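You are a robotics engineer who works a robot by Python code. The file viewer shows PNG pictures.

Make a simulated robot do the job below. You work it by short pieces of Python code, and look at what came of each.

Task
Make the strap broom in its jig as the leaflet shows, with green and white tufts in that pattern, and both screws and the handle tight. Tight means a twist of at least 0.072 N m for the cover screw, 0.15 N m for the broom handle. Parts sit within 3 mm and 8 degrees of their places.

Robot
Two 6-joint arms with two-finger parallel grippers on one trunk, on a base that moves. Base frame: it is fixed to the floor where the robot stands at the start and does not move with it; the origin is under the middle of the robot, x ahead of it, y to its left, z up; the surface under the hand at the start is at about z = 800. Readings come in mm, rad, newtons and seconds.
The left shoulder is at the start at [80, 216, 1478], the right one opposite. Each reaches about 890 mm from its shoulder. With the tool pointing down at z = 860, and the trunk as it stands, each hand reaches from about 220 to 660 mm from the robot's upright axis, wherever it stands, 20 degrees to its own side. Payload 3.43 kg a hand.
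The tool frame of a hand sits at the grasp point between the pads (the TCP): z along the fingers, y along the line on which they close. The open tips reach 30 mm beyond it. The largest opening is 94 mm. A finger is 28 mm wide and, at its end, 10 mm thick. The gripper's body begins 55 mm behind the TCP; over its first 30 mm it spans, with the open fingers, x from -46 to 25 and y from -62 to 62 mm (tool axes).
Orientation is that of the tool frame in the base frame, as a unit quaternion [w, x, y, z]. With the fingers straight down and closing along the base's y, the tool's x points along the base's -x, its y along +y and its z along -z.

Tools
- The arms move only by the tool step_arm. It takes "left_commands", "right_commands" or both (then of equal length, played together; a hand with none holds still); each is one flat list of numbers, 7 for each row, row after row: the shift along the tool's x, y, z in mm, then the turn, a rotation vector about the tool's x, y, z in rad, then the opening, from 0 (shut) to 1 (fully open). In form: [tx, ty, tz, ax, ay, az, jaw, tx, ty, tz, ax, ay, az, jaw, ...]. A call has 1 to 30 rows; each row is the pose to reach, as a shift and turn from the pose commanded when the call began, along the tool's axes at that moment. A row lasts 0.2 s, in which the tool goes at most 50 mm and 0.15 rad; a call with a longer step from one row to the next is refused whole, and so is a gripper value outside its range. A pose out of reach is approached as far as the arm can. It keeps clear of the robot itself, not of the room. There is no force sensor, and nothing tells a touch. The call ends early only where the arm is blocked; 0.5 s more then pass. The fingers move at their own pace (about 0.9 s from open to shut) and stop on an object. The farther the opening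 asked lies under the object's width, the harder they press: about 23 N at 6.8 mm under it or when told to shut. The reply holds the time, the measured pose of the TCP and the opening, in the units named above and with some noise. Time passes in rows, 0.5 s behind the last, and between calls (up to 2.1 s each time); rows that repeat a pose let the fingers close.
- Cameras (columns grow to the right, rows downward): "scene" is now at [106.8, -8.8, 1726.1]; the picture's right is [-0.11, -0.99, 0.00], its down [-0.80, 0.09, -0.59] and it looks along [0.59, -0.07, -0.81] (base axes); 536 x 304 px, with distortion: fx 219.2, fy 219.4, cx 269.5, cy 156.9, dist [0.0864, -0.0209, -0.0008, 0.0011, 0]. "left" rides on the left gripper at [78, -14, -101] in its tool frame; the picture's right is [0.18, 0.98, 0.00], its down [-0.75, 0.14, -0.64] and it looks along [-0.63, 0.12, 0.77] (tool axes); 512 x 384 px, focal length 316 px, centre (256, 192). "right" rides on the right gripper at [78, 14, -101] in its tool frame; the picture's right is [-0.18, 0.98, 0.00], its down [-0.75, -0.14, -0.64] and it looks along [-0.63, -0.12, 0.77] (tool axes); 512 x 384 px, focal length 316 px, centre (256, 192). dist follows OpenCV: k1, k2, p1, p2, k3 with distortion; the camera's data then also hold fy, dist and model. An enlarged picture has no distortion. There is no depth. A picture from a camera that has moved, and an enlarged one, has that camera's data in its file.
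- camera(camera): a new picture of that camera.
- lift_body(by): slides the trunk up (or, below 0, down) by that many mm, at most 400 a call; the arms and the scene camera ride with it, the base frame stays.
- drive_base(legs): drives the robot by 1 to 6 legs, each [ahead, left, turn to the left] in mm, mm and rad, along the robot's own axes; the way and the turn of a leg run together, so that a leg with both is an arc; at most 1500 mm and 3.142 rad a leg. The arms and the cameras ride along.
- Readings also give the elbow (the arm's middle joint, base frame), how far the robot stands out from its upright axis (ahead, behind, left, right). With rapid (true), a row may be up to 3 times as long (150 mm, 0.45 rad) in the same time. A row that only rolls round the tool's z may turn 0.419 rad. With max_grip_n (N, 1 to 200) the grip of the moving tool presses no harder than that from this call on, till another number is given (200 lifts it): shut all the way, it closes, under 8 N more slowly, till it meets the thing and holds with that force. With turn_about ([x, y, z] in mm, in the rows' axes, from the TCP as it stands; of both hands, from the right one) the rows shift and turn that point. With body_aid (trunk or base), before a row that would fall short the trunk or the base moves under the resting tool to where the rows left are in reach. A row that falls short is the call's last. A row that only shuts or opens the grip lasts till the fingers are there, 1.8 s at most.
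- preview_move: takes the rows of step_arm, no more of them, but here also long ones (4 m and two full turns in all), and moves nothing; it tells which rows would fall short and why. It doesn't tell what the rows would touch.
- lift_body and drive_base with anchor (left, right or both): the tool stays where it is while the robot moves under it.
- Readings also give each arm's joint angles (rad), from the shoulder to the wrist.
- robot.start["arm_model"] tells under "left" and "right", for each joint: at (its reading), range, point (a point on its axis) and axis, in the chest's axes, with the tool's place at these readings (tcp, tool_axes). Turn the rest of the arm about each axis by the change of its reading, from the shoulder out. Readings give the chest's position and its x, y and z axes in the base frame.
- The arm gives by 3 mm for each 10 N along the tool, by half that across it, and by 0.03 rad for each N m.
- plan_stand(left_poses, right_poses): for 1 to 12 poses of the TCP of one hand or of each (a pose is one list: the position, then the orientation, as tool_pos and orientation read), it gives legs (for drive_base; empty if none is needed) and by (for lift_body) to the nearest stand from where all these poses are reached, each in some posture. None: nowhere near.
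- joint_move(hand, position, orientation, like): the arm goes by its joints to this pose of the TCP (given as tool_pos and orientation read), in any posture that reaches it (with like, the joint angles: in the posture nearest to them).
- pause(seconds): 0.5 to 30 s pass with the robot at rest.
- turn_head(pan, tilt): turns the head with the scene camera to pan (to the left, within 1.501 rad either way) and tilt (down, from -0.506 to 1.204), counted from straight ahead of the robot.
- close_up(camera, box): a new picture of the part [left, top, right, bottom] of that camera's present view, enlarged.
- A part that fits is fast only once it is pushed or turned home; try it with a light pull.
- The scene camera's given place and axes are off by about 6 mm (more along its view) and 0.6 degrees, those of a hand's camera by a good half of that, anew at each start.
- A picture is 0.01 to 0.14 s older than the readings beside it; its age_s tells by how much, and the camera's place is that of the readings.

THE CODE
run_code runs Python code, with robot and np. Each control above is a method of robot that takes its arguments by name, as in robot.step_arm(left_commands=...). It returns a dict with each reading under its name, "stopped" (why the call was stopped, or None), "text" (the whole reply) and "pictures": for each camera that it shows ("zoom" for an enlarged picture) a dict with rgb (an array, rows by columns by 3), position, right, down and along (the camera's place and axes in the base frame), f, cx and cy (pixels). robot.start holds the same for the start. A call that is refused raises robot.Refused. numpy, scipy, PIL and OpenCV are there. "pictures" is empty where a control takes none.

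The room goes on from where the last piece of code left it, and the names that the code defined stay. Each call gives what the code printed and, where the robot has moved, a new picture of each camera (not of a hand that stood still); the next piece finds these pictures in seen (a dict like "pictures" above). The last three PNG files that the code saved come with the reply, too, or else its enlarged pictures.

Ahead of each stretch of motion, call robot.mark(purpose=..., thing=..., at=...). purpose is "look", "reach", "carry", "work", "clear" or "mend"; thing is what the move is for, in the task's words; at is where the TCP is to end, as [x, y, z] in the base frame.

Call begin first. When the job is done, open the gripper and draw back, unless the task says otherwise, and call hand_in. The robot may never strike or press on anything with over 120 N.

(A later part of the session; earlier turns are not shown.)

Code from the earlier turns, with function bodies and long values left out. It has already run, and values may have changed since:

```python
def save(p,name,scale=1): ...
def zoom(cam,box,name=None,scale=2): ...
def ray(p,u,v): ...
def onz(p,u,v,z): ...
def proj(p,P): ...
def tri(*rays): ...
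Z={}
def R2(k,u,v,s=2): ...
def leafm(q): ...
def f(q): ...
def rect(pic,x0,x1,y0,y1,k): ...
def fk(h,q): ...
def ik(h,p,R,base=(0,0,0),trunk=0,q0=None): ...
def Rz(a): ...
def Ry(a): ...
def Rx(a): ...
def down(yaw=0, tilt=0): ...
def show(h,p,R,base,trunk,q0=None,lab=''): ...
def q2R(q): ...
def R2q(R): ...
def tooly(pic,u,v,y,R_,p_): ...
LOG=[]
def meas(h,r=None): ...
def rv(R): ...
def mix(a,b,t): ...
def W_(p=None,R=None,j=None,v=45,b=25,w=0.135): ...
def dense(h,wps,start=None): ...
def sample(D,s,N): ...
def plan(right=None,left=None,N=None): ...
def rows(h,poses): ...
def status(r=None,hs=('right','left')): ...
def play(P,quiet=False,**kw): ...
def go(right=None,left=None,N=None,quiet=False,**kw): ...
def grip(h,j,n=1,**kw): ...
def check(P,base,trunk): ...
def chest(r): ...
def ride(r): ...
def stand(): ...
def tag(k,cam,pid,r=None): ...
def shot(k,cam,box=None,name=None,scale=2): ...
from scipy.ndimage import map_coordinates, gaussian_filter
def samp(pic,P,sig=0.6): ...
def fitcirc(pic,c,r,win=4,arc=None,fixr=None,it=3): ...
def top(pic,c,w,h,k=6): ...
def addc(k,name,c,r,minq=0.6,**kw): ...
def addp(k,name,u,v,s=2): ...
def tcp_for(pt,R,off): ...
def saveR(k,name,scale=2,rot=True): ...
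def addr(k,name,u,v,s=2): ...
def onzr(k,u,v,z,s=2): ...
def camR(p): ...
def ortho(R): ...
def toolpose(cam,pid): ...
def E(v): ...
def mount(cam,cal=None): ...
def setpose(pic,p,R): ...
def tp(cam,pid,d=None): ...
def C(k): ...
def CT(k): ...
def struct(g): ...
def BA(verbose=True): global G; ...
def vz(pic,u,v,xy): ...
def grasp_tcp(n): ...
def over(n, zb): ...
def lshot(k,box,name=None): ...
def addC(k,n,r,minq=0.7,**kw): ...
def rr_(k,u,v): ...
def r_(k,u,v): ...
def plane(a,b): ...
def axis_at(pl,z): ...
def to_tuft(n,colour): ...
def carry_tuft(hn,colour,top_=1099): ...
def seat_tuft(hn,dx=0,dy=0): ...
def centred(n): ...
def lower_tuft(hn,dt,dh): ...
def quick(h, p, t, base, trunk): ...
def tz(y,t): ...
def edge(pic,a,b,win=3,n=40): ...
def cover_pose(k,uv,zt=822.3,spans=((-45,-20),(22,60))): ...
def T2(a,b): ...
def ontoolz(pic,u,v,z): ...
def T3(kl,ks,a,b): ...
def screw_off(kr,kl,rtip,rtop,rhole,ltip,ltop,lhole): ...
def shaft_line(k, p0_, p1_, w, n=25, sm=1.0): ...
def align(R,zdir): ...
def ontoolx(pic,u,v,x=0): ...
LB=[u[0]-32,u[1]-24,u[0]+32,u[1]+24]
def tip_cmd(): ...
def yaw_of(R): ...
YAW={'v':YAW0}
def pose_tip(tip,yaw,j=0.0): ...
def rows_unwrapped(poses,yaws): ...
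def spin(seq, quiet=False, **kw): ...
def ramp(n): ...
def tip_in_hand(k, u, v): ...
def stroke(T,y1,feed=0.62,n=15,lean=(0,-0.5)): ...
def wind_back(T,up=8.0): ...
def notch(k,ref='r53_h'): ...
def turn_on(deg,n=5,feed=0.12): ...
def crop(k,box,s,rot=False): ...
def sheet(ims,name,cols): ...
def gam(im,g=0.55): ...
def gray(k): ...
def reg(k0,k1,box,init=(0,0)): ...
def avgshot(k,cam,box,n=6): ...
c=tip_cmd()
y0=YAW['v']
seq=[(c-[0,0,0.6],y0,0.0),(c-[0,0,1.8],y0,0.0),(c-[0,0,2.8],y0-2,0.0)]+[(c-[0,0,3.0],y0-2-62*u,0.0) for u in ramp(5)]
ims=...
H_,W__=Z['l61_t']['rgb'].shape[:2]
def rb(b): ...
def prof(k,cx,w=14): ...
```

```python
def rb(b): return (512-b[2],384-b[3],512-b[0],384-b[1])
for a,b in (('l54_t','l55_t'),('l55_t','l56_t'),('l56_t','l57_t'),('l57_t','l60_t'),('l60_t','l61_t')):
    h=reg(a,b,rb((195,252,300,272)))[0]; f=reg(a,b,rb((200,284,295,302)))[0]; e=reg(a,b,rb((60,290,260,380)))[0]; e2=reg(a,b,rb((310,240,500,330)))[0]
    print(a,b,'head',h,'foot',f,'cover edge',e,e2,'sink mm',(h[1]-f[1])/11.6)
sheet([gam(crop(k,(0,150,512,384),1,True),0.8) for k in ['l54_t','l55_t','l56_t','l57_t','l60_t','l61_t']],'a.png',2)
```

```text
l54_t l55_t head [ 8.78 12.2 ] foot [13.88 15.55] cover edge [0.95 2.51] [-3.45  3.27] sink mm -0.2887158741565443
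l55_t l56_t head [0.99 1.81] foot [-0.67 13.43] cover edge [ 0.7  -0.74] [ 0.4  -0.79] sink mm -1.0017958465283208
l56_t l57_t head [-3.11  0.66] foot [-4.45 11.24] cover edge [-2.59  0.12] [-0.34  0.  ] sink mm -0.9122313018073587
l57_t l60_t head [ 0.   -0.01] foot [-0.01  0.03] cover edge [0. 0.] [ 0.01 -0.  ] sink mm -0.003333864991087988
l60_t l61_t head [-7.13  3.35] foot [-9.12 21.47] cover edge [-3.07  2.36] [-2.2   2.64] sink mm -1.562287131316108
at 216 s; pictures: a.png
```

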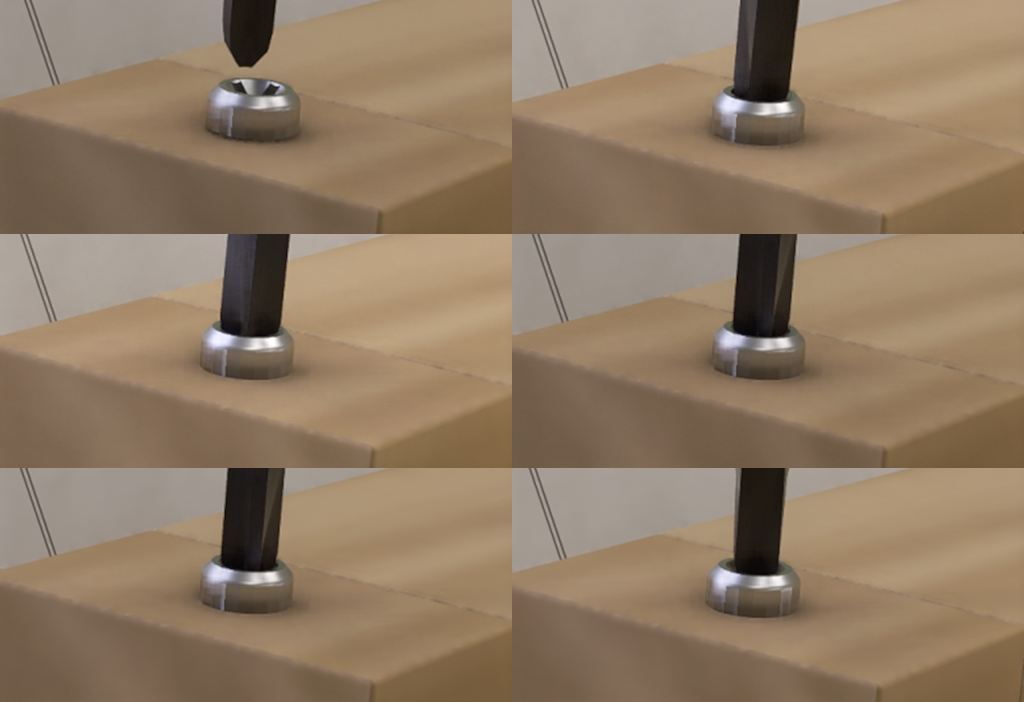

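```python
for a,b in (('l54_t','l55_t'),('l55_t','l56_t'),('l56_t','l57_t'),('l57_t','l60_t'),('l60_t','l61_t')):
    h=reg(a,b,(195,250,225,268))[0]; h2=reg(a,b,(270,250,300,268))[0]; f=reg(a,b,(205,286,290,300))[0]; e=reg(a,b,(150,310,480,383))[0]
    print(a,b,'head',h,h2,'foot',f,'cover corner',e)
def vprof(k,cx,w=10):
    g=gray(k); return gaussian_filter(g[:,int(cx-w):int(cx+w)].mean(1),0.6)
for k,cx in (('l54_t',253),('l55_t',247),('l56_t',247),('l57_t',246),('l60_t',246),('l61_t',241)):
    p_=vprof(k,cx); d=np.gradient(p_)
    def cen(a,b,s):
        w=np.clip(s*d[a:b],0,None)**3; return (w*np.arange(a,b)).sum()/w.sum()
    top_=cen(240,262,1); ft=cen(286,304,1)
    print(k,round(top_,2),round(ft,2),'height mm',round((ft-top_)/11.6,3))
```

```text
l54_t l55_t head [-5.99  7.1 ] [-7.85  6.37] foot [-8.02  3.41] cover corner [-6.19  1.  ]
l55_t l56_t head [ 0.39 -0.07] [1.11 0.83] foot [ 2.29 -0.32] cover corner [ 1.04 -0.61]
l56_t l57_t head [-0.49  0.67] [-0.68  0.53] foot [-0.92  0.09] cover corner [-0.21  0.12]
l57_t l60_t head [-0.03  0.03] [0.01 0.  ] foot [-0.01 -0.02] cover corner [-0.02  0.02]
l60_t l61_t head [-5.43  4.68] [-5.38  3.8 ] foot [-5.24  3.91] cover corner [-5.93  1.  ]
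l54_t 246.95 292.65 height mm 3.94
l55_t 252.3 295.73 height mm 3.744
l56_t 253.01 295.28 height mm 3.644
l57_t 253.37 295.33 height mm 3.618
l60_t 253.36 295.33 height mm 3.618
l61_t 257.32 299.25 height mm 3.614
at 216 s; pictures: none, as the robot has not moved
```

```python
shot('l61','left',None)
u=proj(C('l61'),[831.2,-336,965]); print(u)
RB=[u[0]-32,u[1]-26,u[0]+32,u[1]+22]
avgshot('l61_r','left',RB,4); saveR('l61_r','a.png')
shot('r61','right',None); print(proj(C('r61'),[831.2,-336,965]))
b,t=stand(); print(b,t)
for y in (159,140,120,105,100,0,-90,-150,-170,-173):
    show('right',pose_tip([828,-335,970],y)[0],down(y,0),b,t,np.array([-0.7,0.9,0,0.7,0,-1.7,np.radians(-y+17)+0.0]),str(y))
```

```text
[207.29 200.31]
[526.01 140.43]
(np.float64(119.39999999999999), np.float64(-44.7), np.float64(0.00329998802107827)) 31.09999999999991
159 [ 830.17 -334.92 1132.7 ] err 0.0 q [ 0.12  0.94  0.    0.78  0.   -1.73 -2.89] minmargin 0.11 j6
140 [ 830.08 -335.63 1132.7 ] err 0.0 q [ 0.12  0.94  0.    0.78  0.   -1.73 -2.56] minmargin 0.28 j5
120 [ 829.74 -336.31 1132.7 ] err 0.0 q [ 0.12  0.94  0.    0.79  0.   -1.73 -2.22] minmargin 0.28 j5
105 [ 829.34 -336.71 1132.7 ] err 0.0 q [ 0.12  0.94  0.    0.79  0.   -1.73 -1.95] minmargin 0.28 j5
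100 [ 829.18 -336.82 1132.7 ] err 0.0 q [ 0.12  0.94  0.    0.79  0.   -1.73 -1.87] minmargin 0.28 j5
0 [ 826.   -335.85 1132.7 ] err 0.0 q [ 0.12  0.92  0.    0.82  0.   -1.74 -0.12] minmargin 0.26 j5
-90 [ 827.15 -333.   1132.7 ] err 0.0 q [ 0.12  0.92  0.    0.82  0.   -1.74  1.45] minmargin 0.27 j5
-150 [ 829.31 -333.26 1132.7 ] err 0.0 q [ 0.12  0.94  0.    0.8   0.   -1.73  2.5 ] minmargin 0.28 j5
-170 [ 829.82 -333.82 1132.7 ] err 0.0 q [ 0.12  0.94  0.    0.79  0.   -1.73  2.85] minmargin 0.15 j6
-173 [ 829.88 -333.91 1132.7 ] err 0.0 q [ 0.12  0.94  0.    0.79  0.   -1.73  2.9 ] minmargin 0.10 j6
at 216 s; pictures: a.png
```

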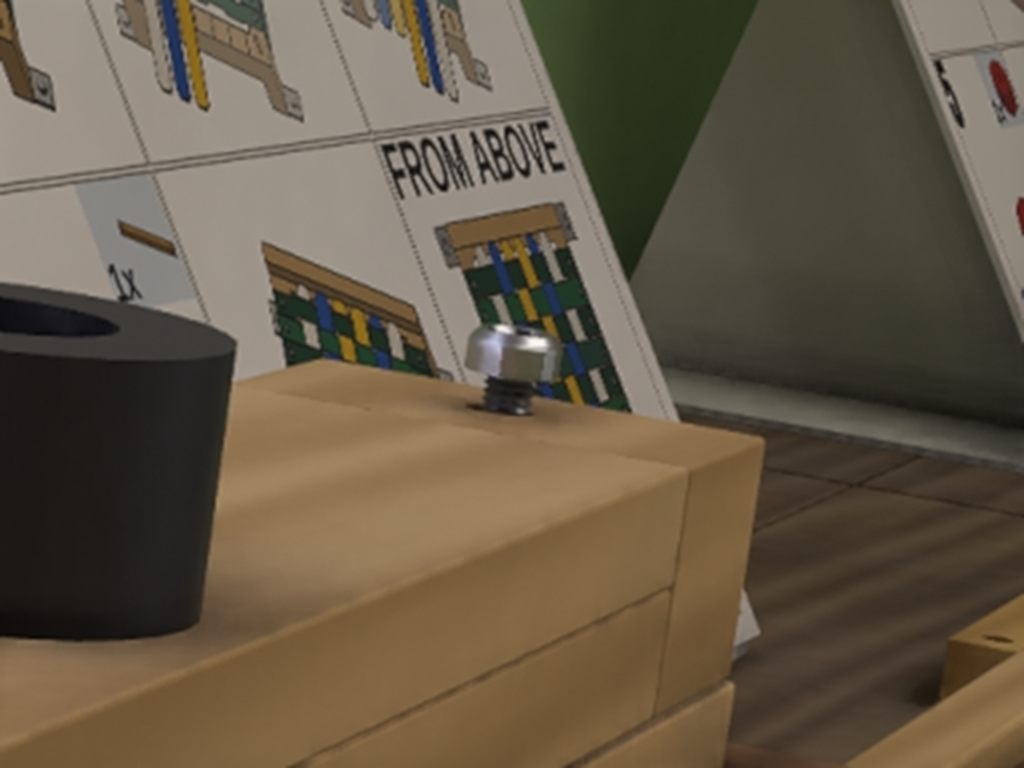

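```python
robot.mark(purpose='carry',thing='screwdriver to the right cover screw',at=[830,-335,1140])
c=tip_cmd(); y0=YAW['v']; TR=np.array([827.9,-334.5,978.5])
seq=[(c+[0,0,5],y0,0.0),(c+[0,0,14],y0,0.0),(c+[0,-2,26],y0+6,0.0)]
n=15; U=ramp(n)
for u in U:
    xy=(c[:2]+[0,-2])*(1-u)+TR[:2]*u
    z=np.interp(u,[0,0.1,0.3,0.65,0.9,1],[c[2]+26,c[2]+36,999,999,986,TR[2]+2])
    seq.append((np.r_[xy,z],y0+6+(159-y0-6)*u,0.0))
seq.append((TR,159,0.0))
print(np.diff([s[1] for s in seq]).max())
try:
    spin(seq)
except robot.Refused as e:
    print('refused',e)
```

```text
21.571428571428612
refused row 4 steps farther than a row can; nothing moved
at 216 s; pictures: scene
```

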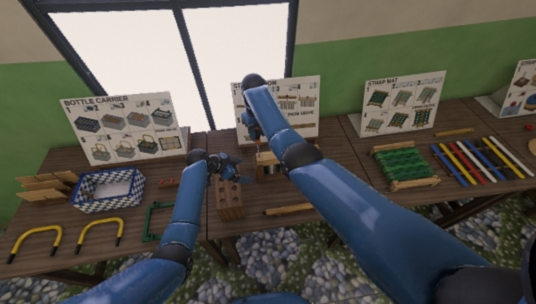

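```python
spin(seq,rapid=True)
avgshot('l62_r','left',RB,4); saveR('l62_r','a.png')
avgshot('r62_t','right',[225,25,289,85],4); save(Z['r62_t'],'b.png',2)
avgshot('l62_t','left',LB,6); sheet([crop(k,(170,200,330,320),4,True) for k in ['l54_t','l62_t']],'c.png',2)
```

```text
right pos [ 831.9 -336.5 1139.6] d [ 1.83 -2.08 -1.6 ] drot [-0.15 -0.2  -0.09] w 33.2 q [0.122, 0.944, 0.0, 0.805, -0.003, -1.744, -2.896]
t 220.2 trunk [-839.0, 1.0] stopped None
at 220 s; pictures: scene, right, a.png, b.png, c.png
```

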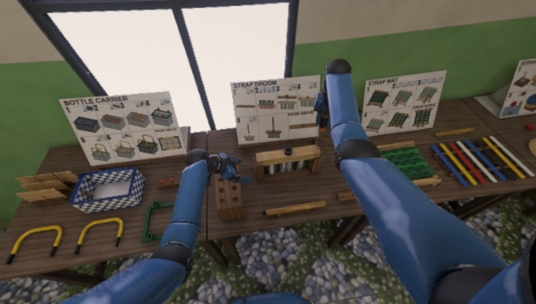

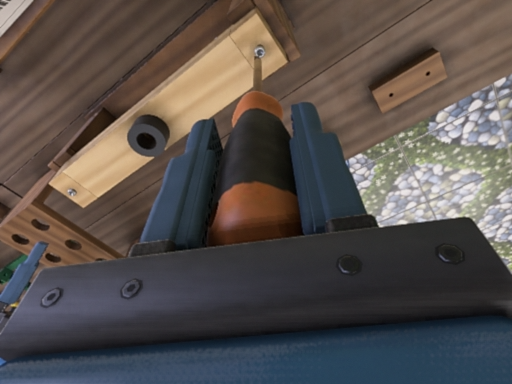

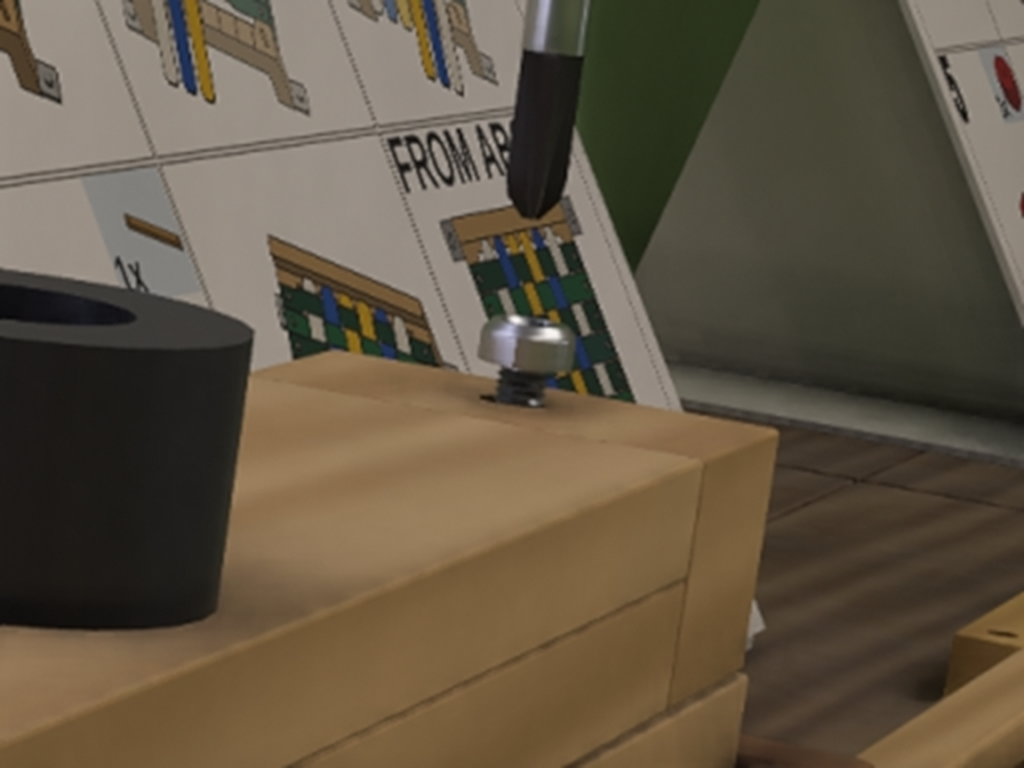

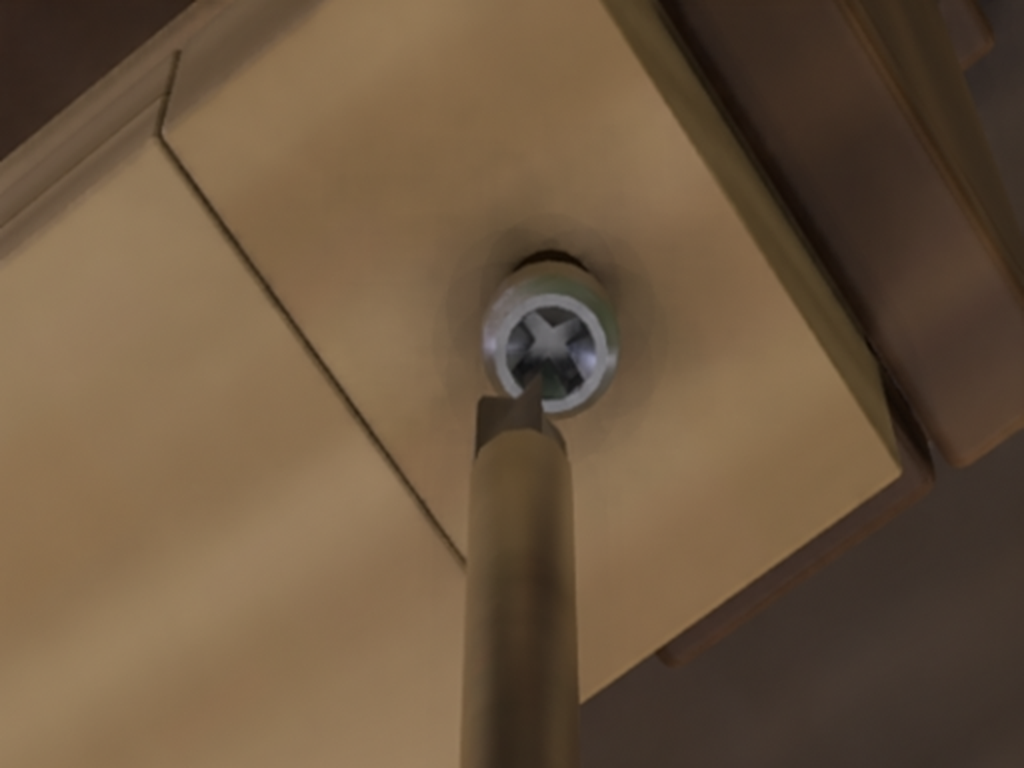

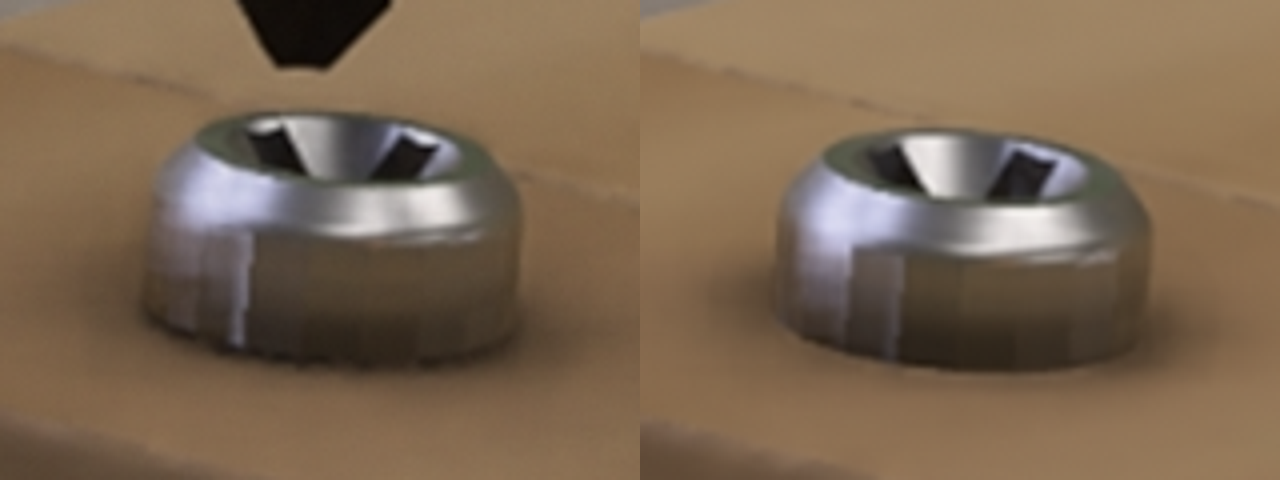

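```python
off,hg=screw_off('r62_t','l62_r',(521,445),(520,765),(553,353),(535,218),(557,2),(530,319))
print(tip_cmd())
print('hole on cover', tri(r_('r62_t',549,285),rr_('l62_r',513,401)))
```

```text
hole [ 830.79 -337.08  967.86] [0.98 0.98] offset [-0.48  2.67] lean over 25 mm [ 1.56 -0.83] tip above 9.659157271532536
[ 827.9 -334.5  978.5]
hole on cover (array([ 832.06, -338.03,  959.54]), array([0.55, 0.55]))
at 220 s; pictures: none, as the robot has not moved
```

```python
robot.mark(purpose='reach',thing='right cover screw',at=[831,-338,1130])
T=np.array([828.7,-337.4,963.7])
spin([(np.r_[T[:2],975.0],159,0.0),(np.r_[T[:2],971.0],159,0.0),(np.r_[T[:2],968.2],159,0.0),(np.r_[T[:2],967.2],159,0.0)])
def both(n):
    avgshot('l%d_r'%n,'left',RB,4); avgshot('r%d_t'%n,'right',[225,25,289,85],3)
    sheet([crop('l%d_r'%n,(190,60,340,230),4,True),gam(crop('r%d_t'%n,(185,90,335,260),4),0.7)],'a.png',2)
both(63)
```

```text
right pos [ 833.7 -339.4 1128.8] d [ 2.83 -2.08 -1.1 ] drot [-0.09  0.13  0.02] w 33.2 q [0.127, 0.96, 0.0, 0.737, -0.002, -1.698, -2.897]
t 221.8 trunk [-839.0, 1.0] stopped None
at 222 s; pictures: scene, right, a.png
```

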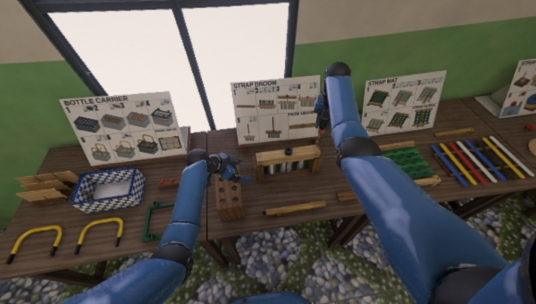

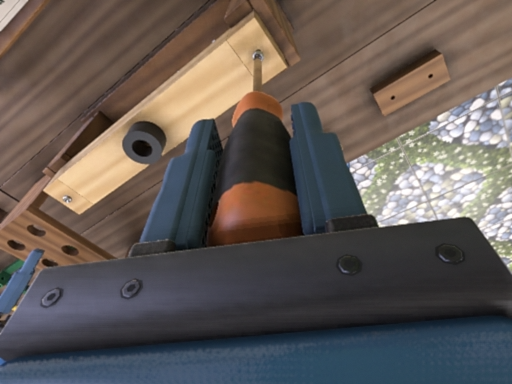

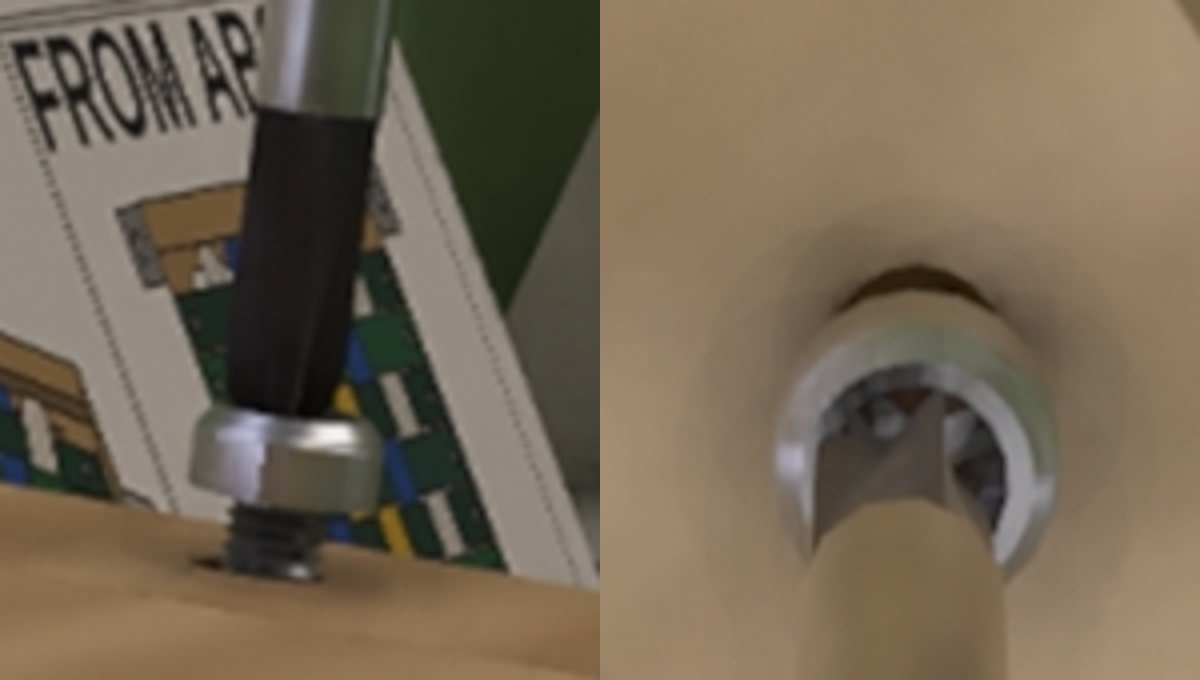

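```python
TIP=np.array([-2.9,0.9,162.7]); T=tip_cmd(); print(T); T[2]=962.8
robot.mark(purpose='work',thing='right cover screw',at=[831,-338,1125])
stroke(T,-173,feed=0.65,n=16,lean=(0.3,-0.2))
both(64)
```

```text
[ 827.84 -337.12  967.2 ]
right pos [ 833.1 -338.5 1126.4] d [ 2.19 -2.42  1.55] drot [-0.01  0.23  0.22] w 33.2 q [0.126, 0.962, 0.0, 0.723, 0.0, -1.688, 2.894]
t 225.9 trunk [-839.0, 1.0] stopped None
at 226 s; pictures: scene, right, a.png
```

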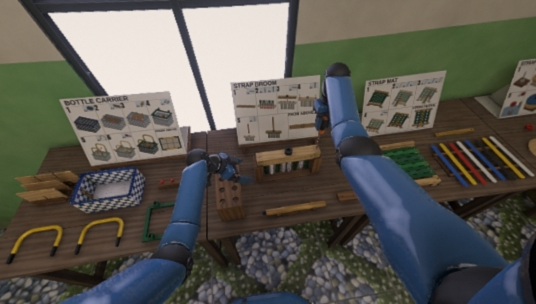

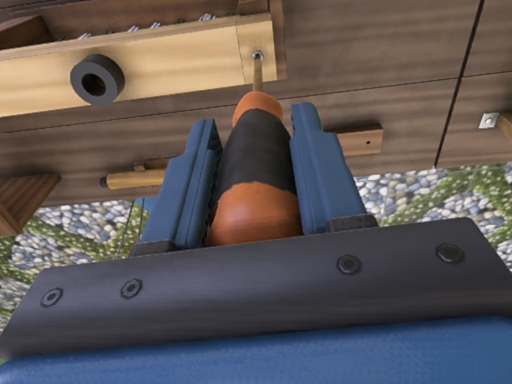

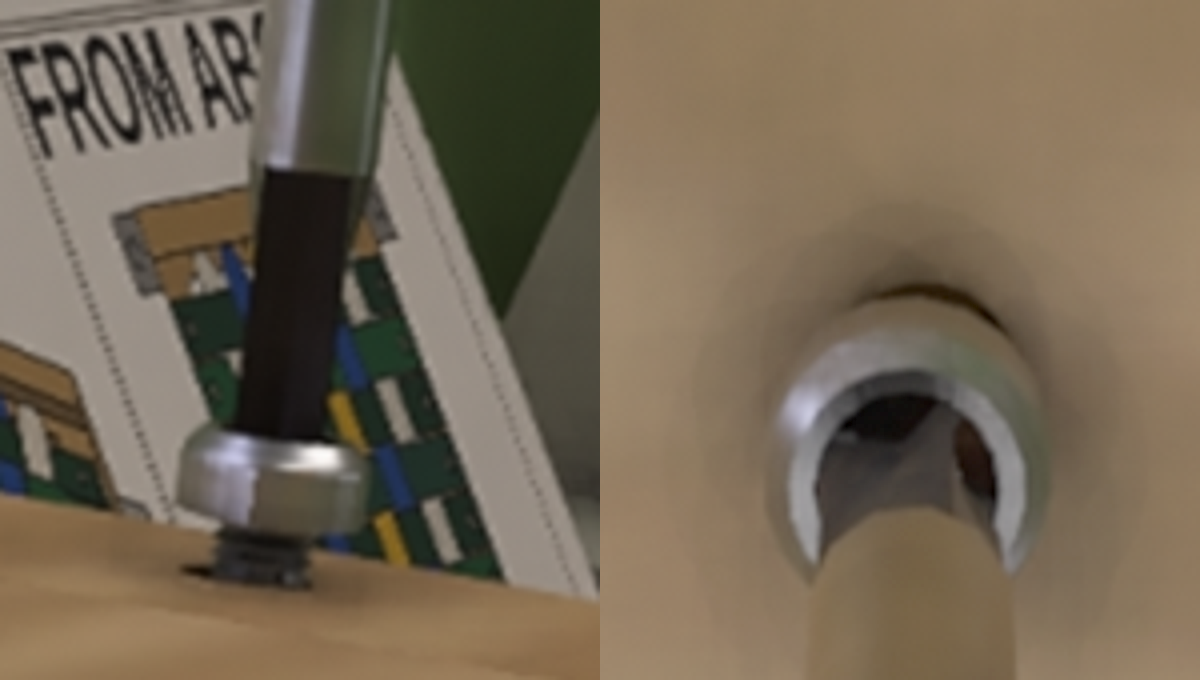

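```python
YA=105; YB=-173
ims=[crop('l64_r',(205,120,305,225),4,True)]
for n in (65,66):
    T[2]-=0.62
    wind_back(T); stroke(T,YB,feed=0.6,n=14,lean=(0.3,-0.2))
    avgshot('l%d_r'%n,'left',RB,4); avgshot('r%d_t'%n,'right',[225,25,289,85],3)
    ims.append(crop('l%d_r'%n,(205,120,305,225),4,True))
ims+=[gam(crop('r%d_t'%n,(210,135,310,240),4),0.7) for n in (64,65,66)]
sheet(ims,'a.png',3)
```

```text
right pos [ 833.9 -340.6 1130.5] d [ 4.44 -0.91 -2.35] drot [-0.16 -0.02 -0.05] w 33.2 q [0.131, 0.953, 0.0, 0.759, -0.003, -1.712, -1.96]
t 229.6 trunk [-839.0, 1.0] stopped None
right pos [ 833.8 -336.3 1125.5] d [ 2.89 -0.22  1.22] drot [-0.35  0.09 -0.  ] w 33.2 q [0.124, 0.956, 0.0, 0.733, -0.005, -1.691, 2.899]
t 233.7 trunk [-839.0, 1.0] stopped None
right pos [ 833.  -341.6 1129.5] d [ 3.54 -1.91 -2.78] drot [-0.39 -0.13  0.11] w 33.2 q [0.129, 0.946, 0.0, 0.771, -0.007, -1.714, -1.962]
t 237.1 trunk [-839.0, 1.0] stopped None
right pos [ 833.3 -335.8 1123.5] d [ 2.39  0.28 -0.16] drot [-0.34 -0.14 -0.  ] w 33.2 q [0.122, 0.949, 0.0, 0.745, -0.005, -1.693, 2.901]
t 240.9 trunk [-839.0, 1.0] stopped None
at 241 s; pictures: scene, a.png
```

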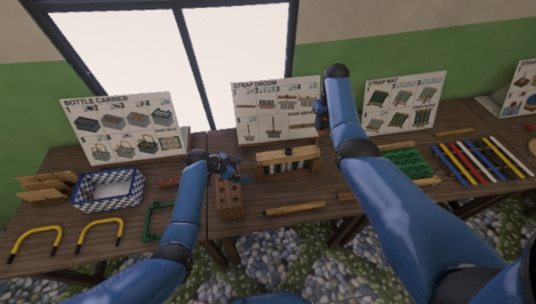

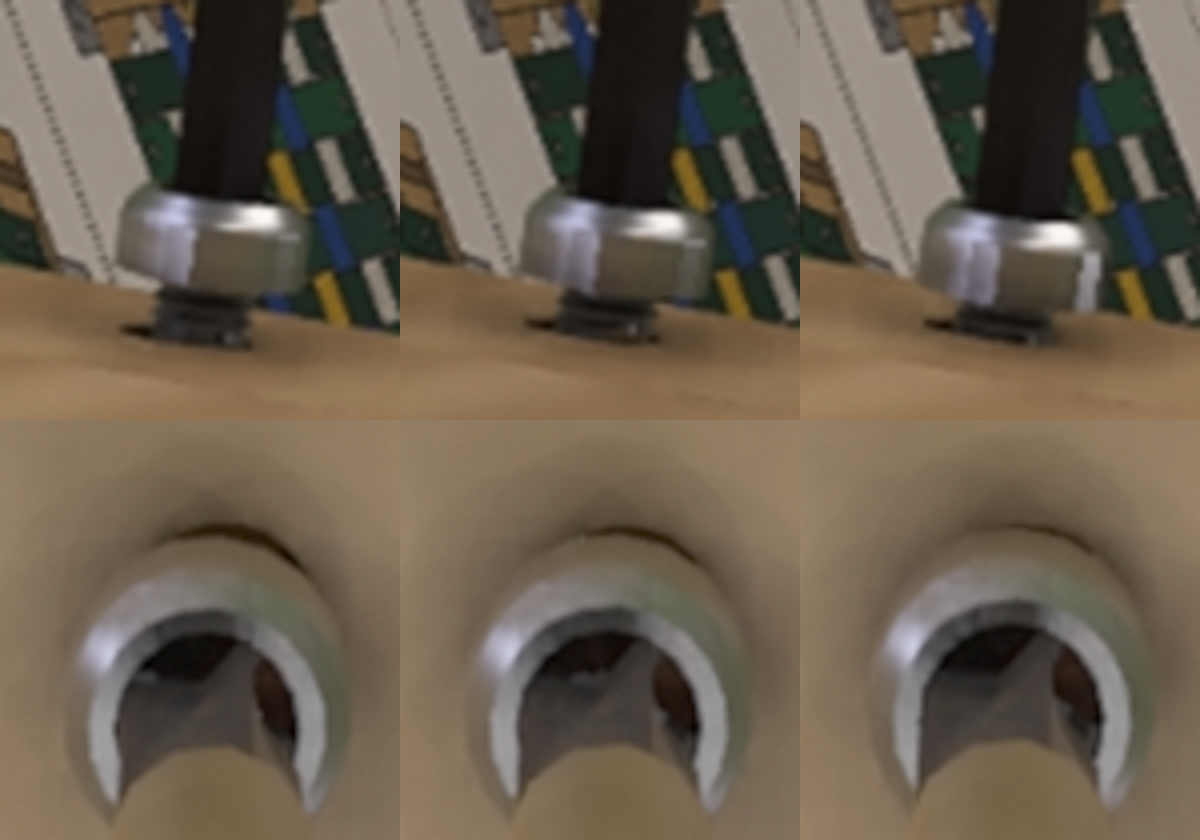

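```python
ims=[crop('l66_r',(205,120,305,225),4,True)]
for n in (67,68):
    T[2]-=0.62
    wind_back(T); stroke(T,YB,feed=0.6,n=14,lean=(0.3,-0.2))
    avgshot('l%d_r'%n,'left',RB,5); avgshot('r%d_t'%n,'right',[225,25,289,85],3)
    ims.append(crop('l%d_r'%n,(205,120,305,225),4,True))
ims+=[gam(crop('r%d_t'%n,(210,135,310,240),4),0.7) for n in (66,67,68)]
sheet(ims,'a.png',3)
def hd(k0,k1):
    h=reg(k0,k1,(238,168,280,192))[0]; c=reg(k0,k1,(300,200,395,330))[0]; return h,c,(h[1]-c[1])/5.85
for a,b in ((63,64),(64,65),(65,66),(66,67),(67,68)): print(a,b,hd('l%d_r'%a,'l%d_r'%b))
```

```text
right pos [ 833.1 -341.2 1130. ] d [ 3.64 -1.51 -1.66] drot [-0.09  0.07 -0.05] w 33.2 q [0.129, 0.951, 0.0, 0.761, -0.003, -1.712, -1.958]
t 244.2 trunk [-839.0, 1.0] stopped None
right pos [ 833.5 -337.  1123.6] d [ 2.59 -0.92  0.56] drot [-0.01  0.23 -0.12] w 33.2 q [0.126, 0.96, 0.0, 0.723, 0.0, -1.688, 2.899]
t 248.2 trunk [-839.0, 1.0] stopped None
right pos [ 833.4 -339.7 1128. ] d [ 3.94 -0.01 -3.04] drot [-0.23 -0.11  0.11] w 33.2 q [0.131, 0.944, 0.0, 0.773, -0.005, -1.712, -1.96]
t 251.5 trunk [-839.0, 1.0] stopped None
right pos [ 834.3 -336.8 1126.1] d [ 3.39 -0.72  3.68] drot [-0.12  0.11  0.34] w 33.2 q [0.124, 0.963, 0.0, 0.723, -0.002, -1.688, 2.892]
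t 255.3 trunk [-839.0, 1.0] stopped None
63 64 (array([-3.11,  5.55]), array([-2.11,  1.55]), np.float64(0.6844735973292734))
64 65 (array([0.99, 1.46]), array([ 0.95, -1.  ]), np.float64(0.4203269710187089))
65 66 (array([-0.63,  3.  ]), array([-0.04, -0.04]), np.float64(0.5195879105063226))
66 67 (array([-0.19,  2.73]), array([ 0.09, -0.34]), np.float64(0.5249018674103493))
67 68 (array([-4.89,  5.73]), array([-2.21,  2.13]), np.float64(0.6151146048207989))
at 255 s; pictures: scene, a.png
```

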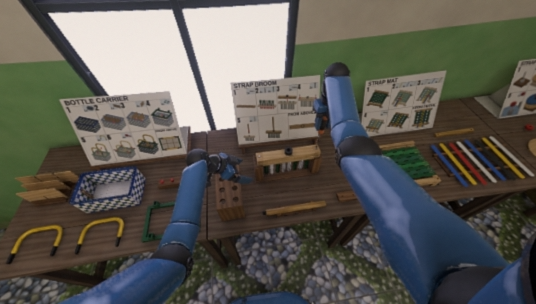

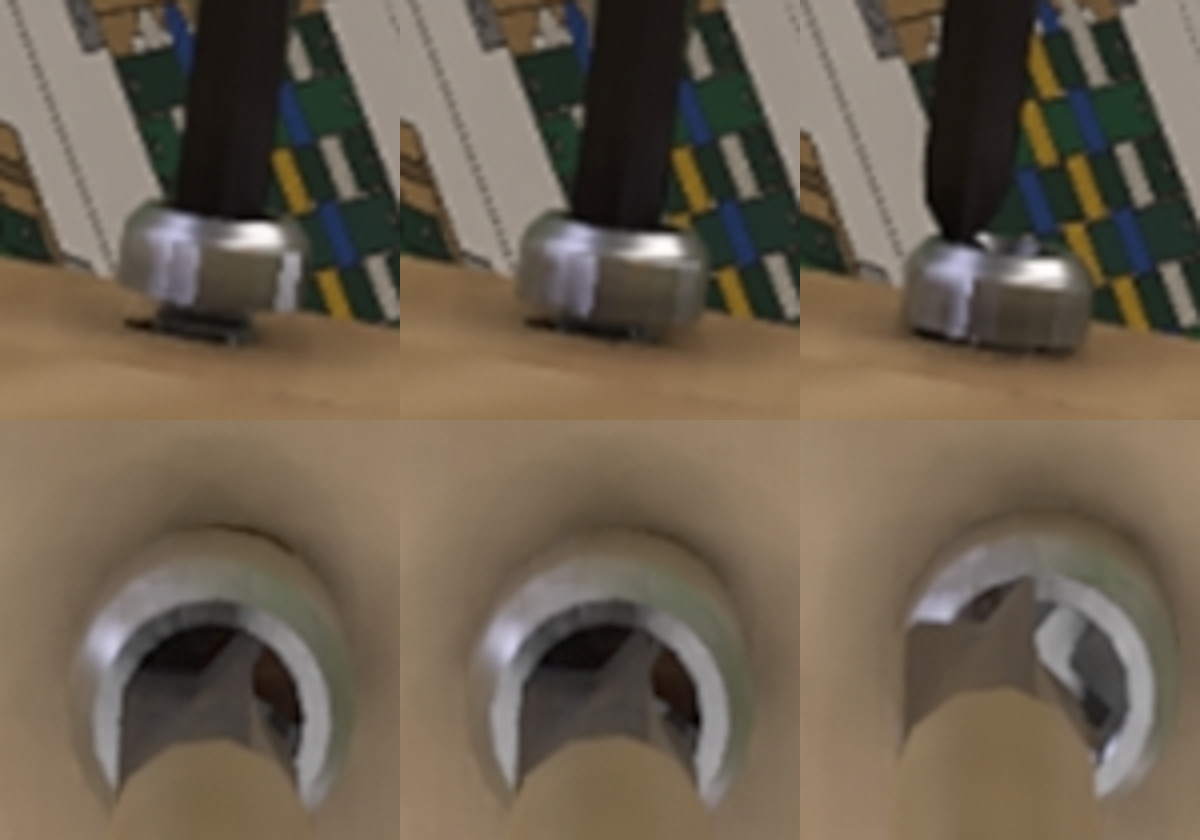

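```python
saveR('l68_r','a.png'); save(Z['r68_t'],'b.png',2)
shot('r68_h','right',[150,30,370,245]); notch('r68_h')
sheet([crop('r61_h',(0,0,Z['r68_h']['rgb'].shape[1],384),1),crop('r68_h',(0,0,Z['r68_h']['rgb'].shape[1],384),1)],'c.png',2)
```

```text
seam shift px 0 height 2.6450074044296983
at 255 s; pictures: a.png, b.png, c.png
```

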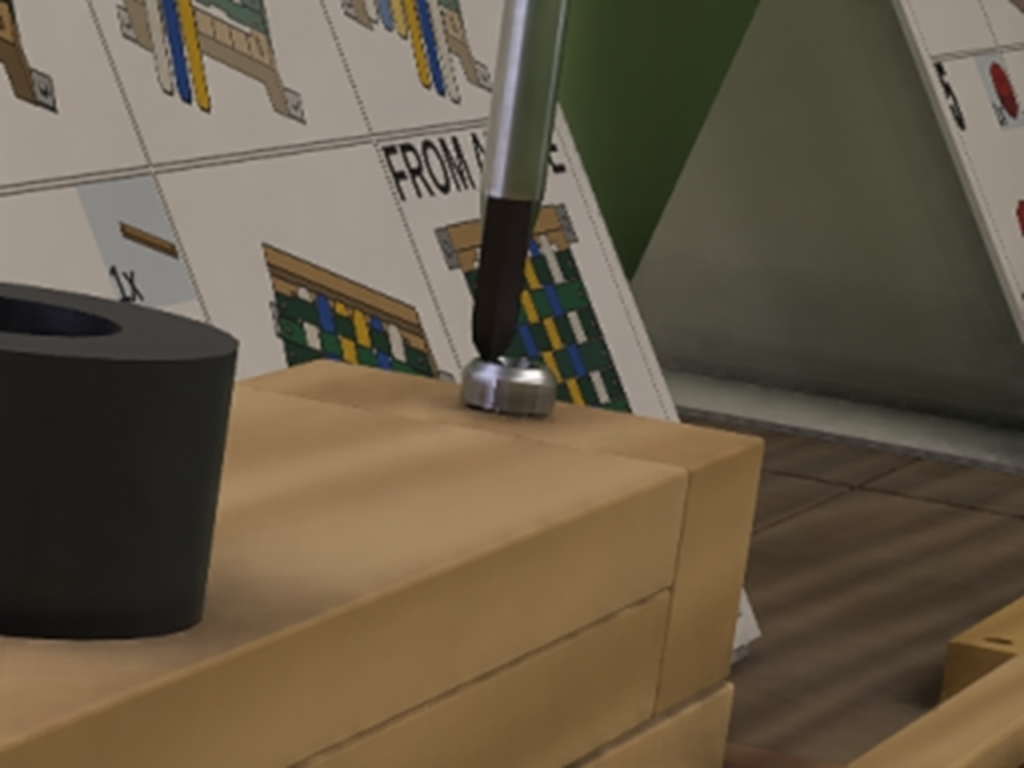

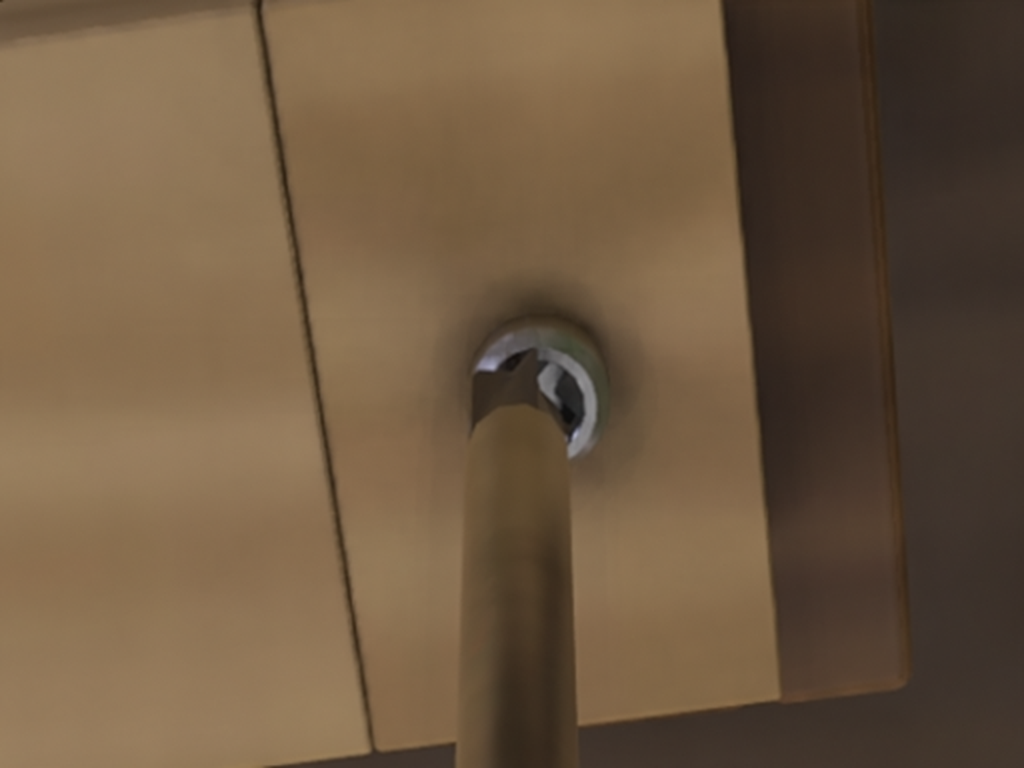

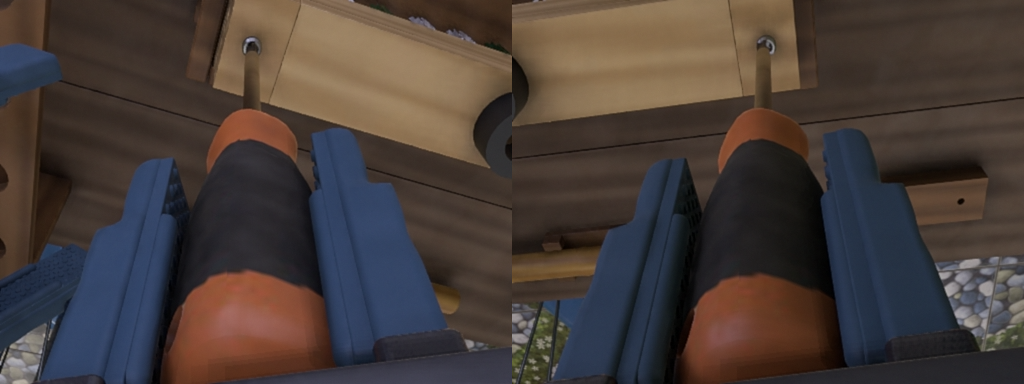

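```python
TIP=np.array([-1.4,0.8,162.1]); T=T+[-0.6,-0.8,-0.62]; print(T)
YA=105
wind_back(T,up=9.0)
avgshot('l69_r','left',RB,5); saveR('l69_r','a.png'); avgshot('r69_t','right',[225,25,289,85],3); save(Z['r69_t'],'b.png',2)
print(tip_cmd())
```

```text
[ 827.24 -337.92  959.7 ]
right pos [ 831.8 -340.1 1129.3] d [ 3.42 -1.03 -2.12] drot [-0.23 -0.11  0.11] w 33.2 q [0.129, 0.939, 0.0, 0.782, -0.003, -1.721, -1.96]
t 258.8 trunk [-839.0, 1.0] stopped None
[ 827.24 -337.92  969.32]
at 259 s; pictures: scene, right, a.png, b.png
```

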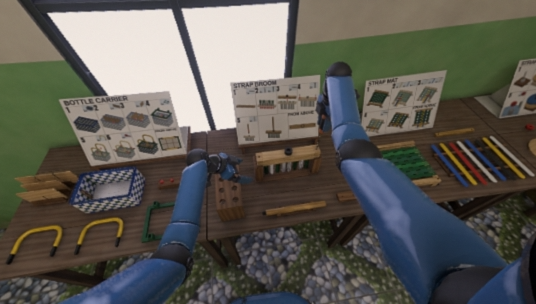

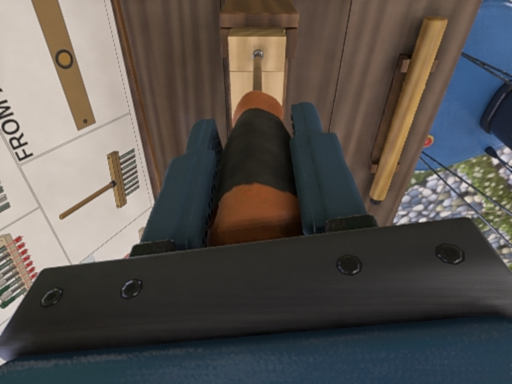

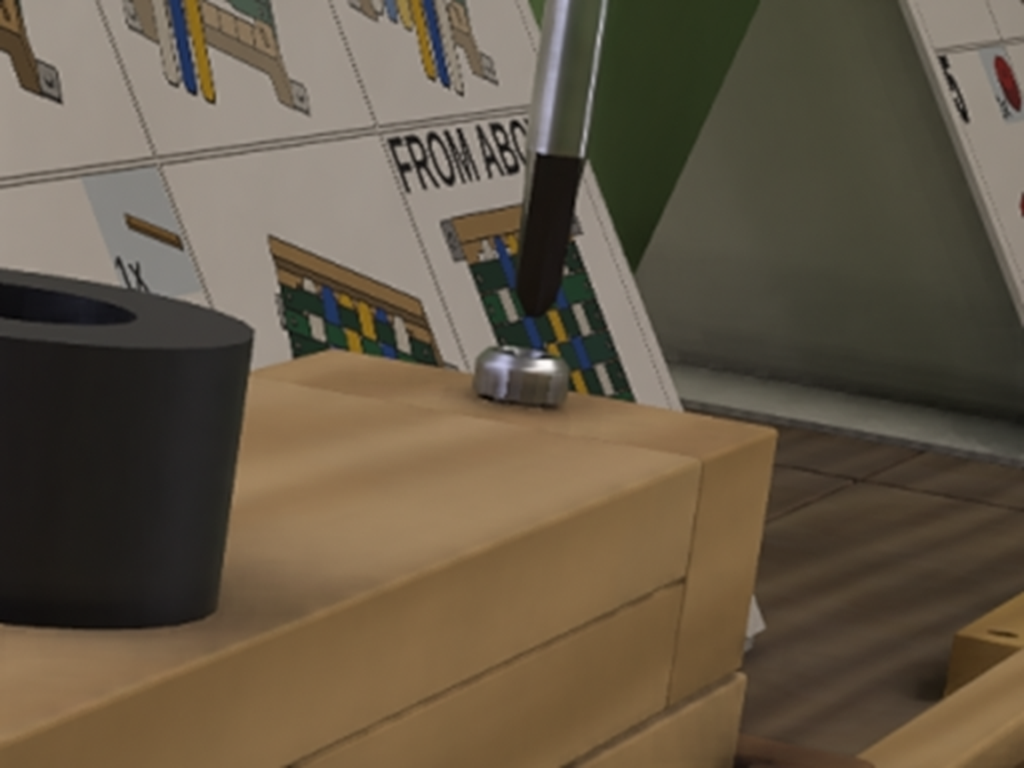

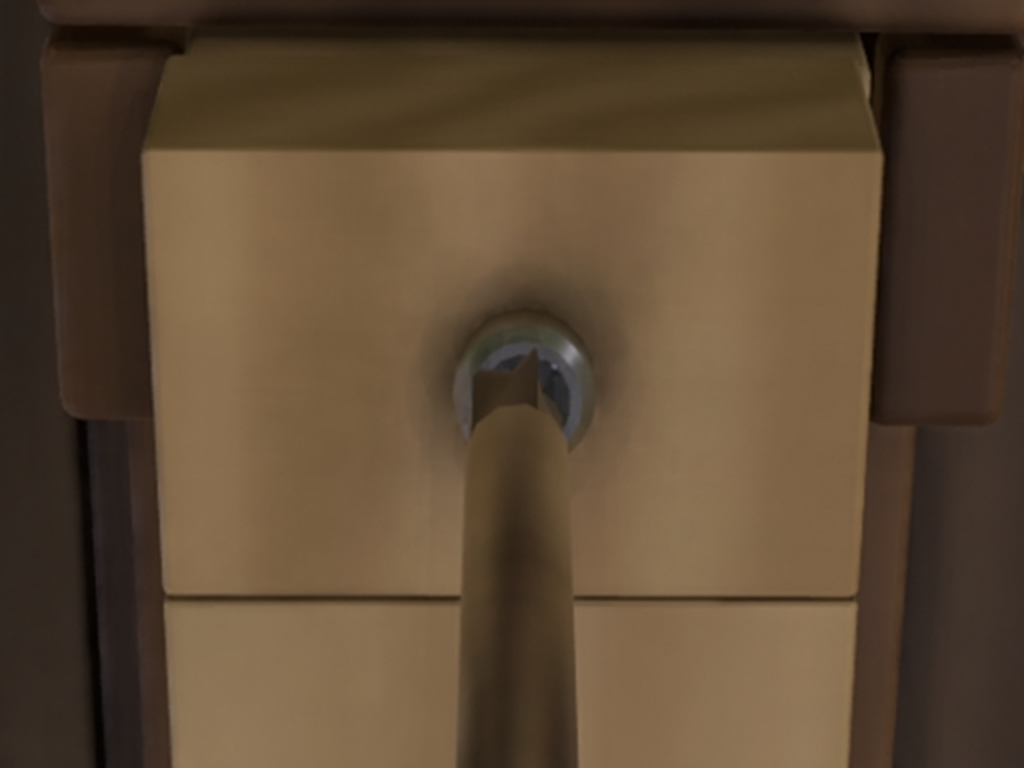

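```python
TIP=np.array([-1.3,0.3,162.1]); c=tip_cmd(); T=c+[-0.2,2.0,0]; T[2]=c[2]-6.1; print(c,T)
spin([(np.r_[T[:2],c[2]-1.2],105,0.0),(np.r_[T[:2],c[2]-3.5],105,0.0),(T+[0,0,0.3],105,0.0),(T-[0,0,0.9],105,0.0)])
both(70)
```

```text
[ 827.75 -337.89  969.32] [ 827.55 -335.89  963.22]
right pos [ 830.9 -338.  1124.5] d [ 2.72 -0.93  0.08] drot [-0.18  0.14 -0.21] w 33.2 q [0.126, 0.937, 0.0, 0.77, -0.003, -1.707, -1.953]
t 259.6 trunk [-839.0, 1.0] stopped None
at 260 s; pictures: scene, right, a.png
```

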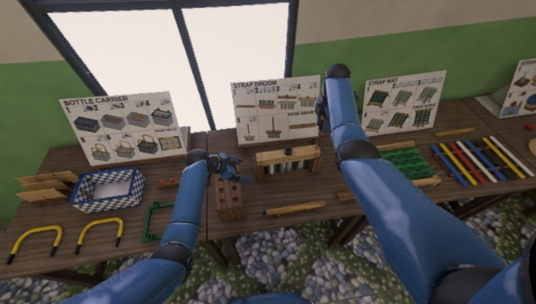

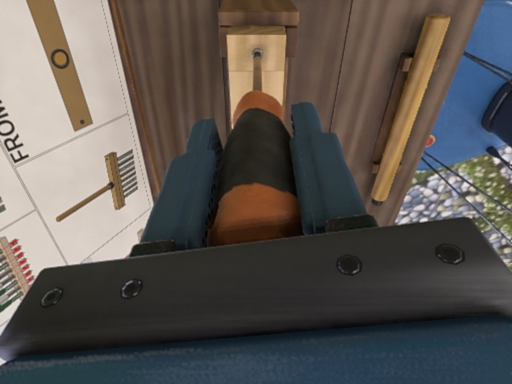

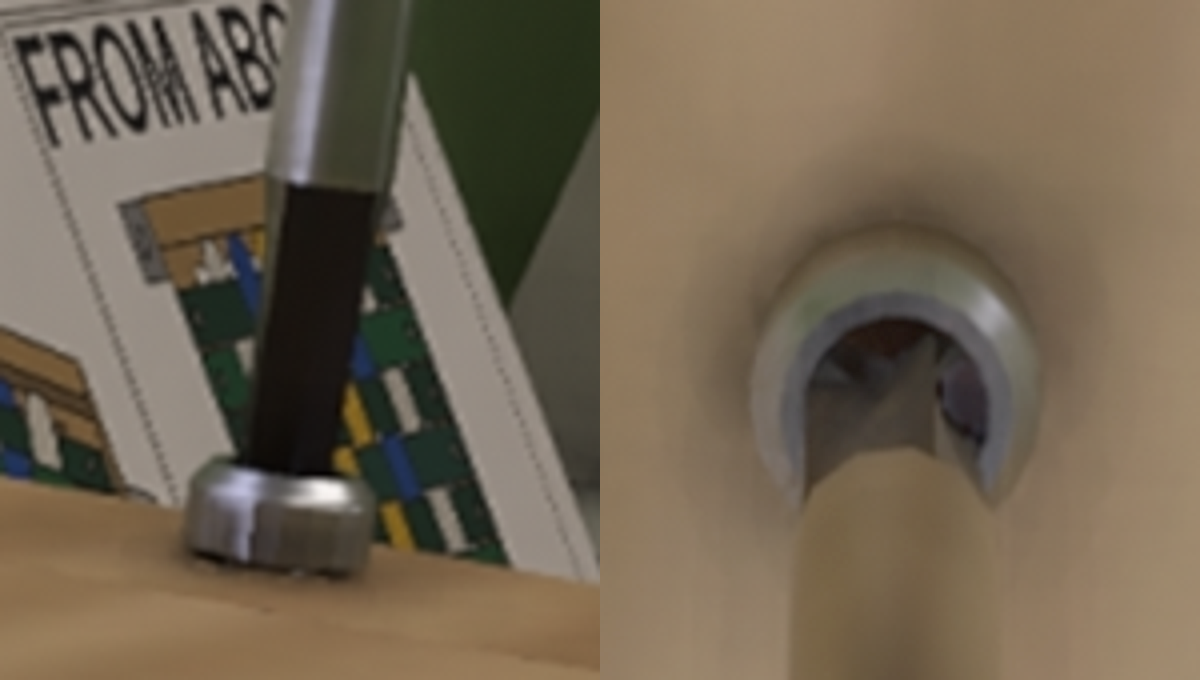

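```python
c=tip_cmd(); y0=105
U=ramp(11)
seq=[(np.r_[T[:2],c[2]-1.2],y0,0.0)]+[(np.r_[T[:2],np.interp(u,[0,0.1,0.45,1],[c[2]-1.5,960.0,958.5,956.4])],y0-200*u,0.0) for u in U]
spin(seq)
both(71)
print(hd('l70_r','l71_r'))
```

```text
right pos [ 829.7 -335.5 1124.2] d [ 2.33 -0.93  5.7 ] drot [-0.5  -0.3   0.22] w 33.2 q [0.122, 0.934, 0.0, 0.77, -0.007, -1.698, 1.534]
t 262.4 trunk [-839.0, 1.0] stopped None
(array([-7.59,  7.47]), array([-5.59,  4.03]), np.float64(0.5878232060777808))
at 262 s; pictures: scene, right, a.png
```

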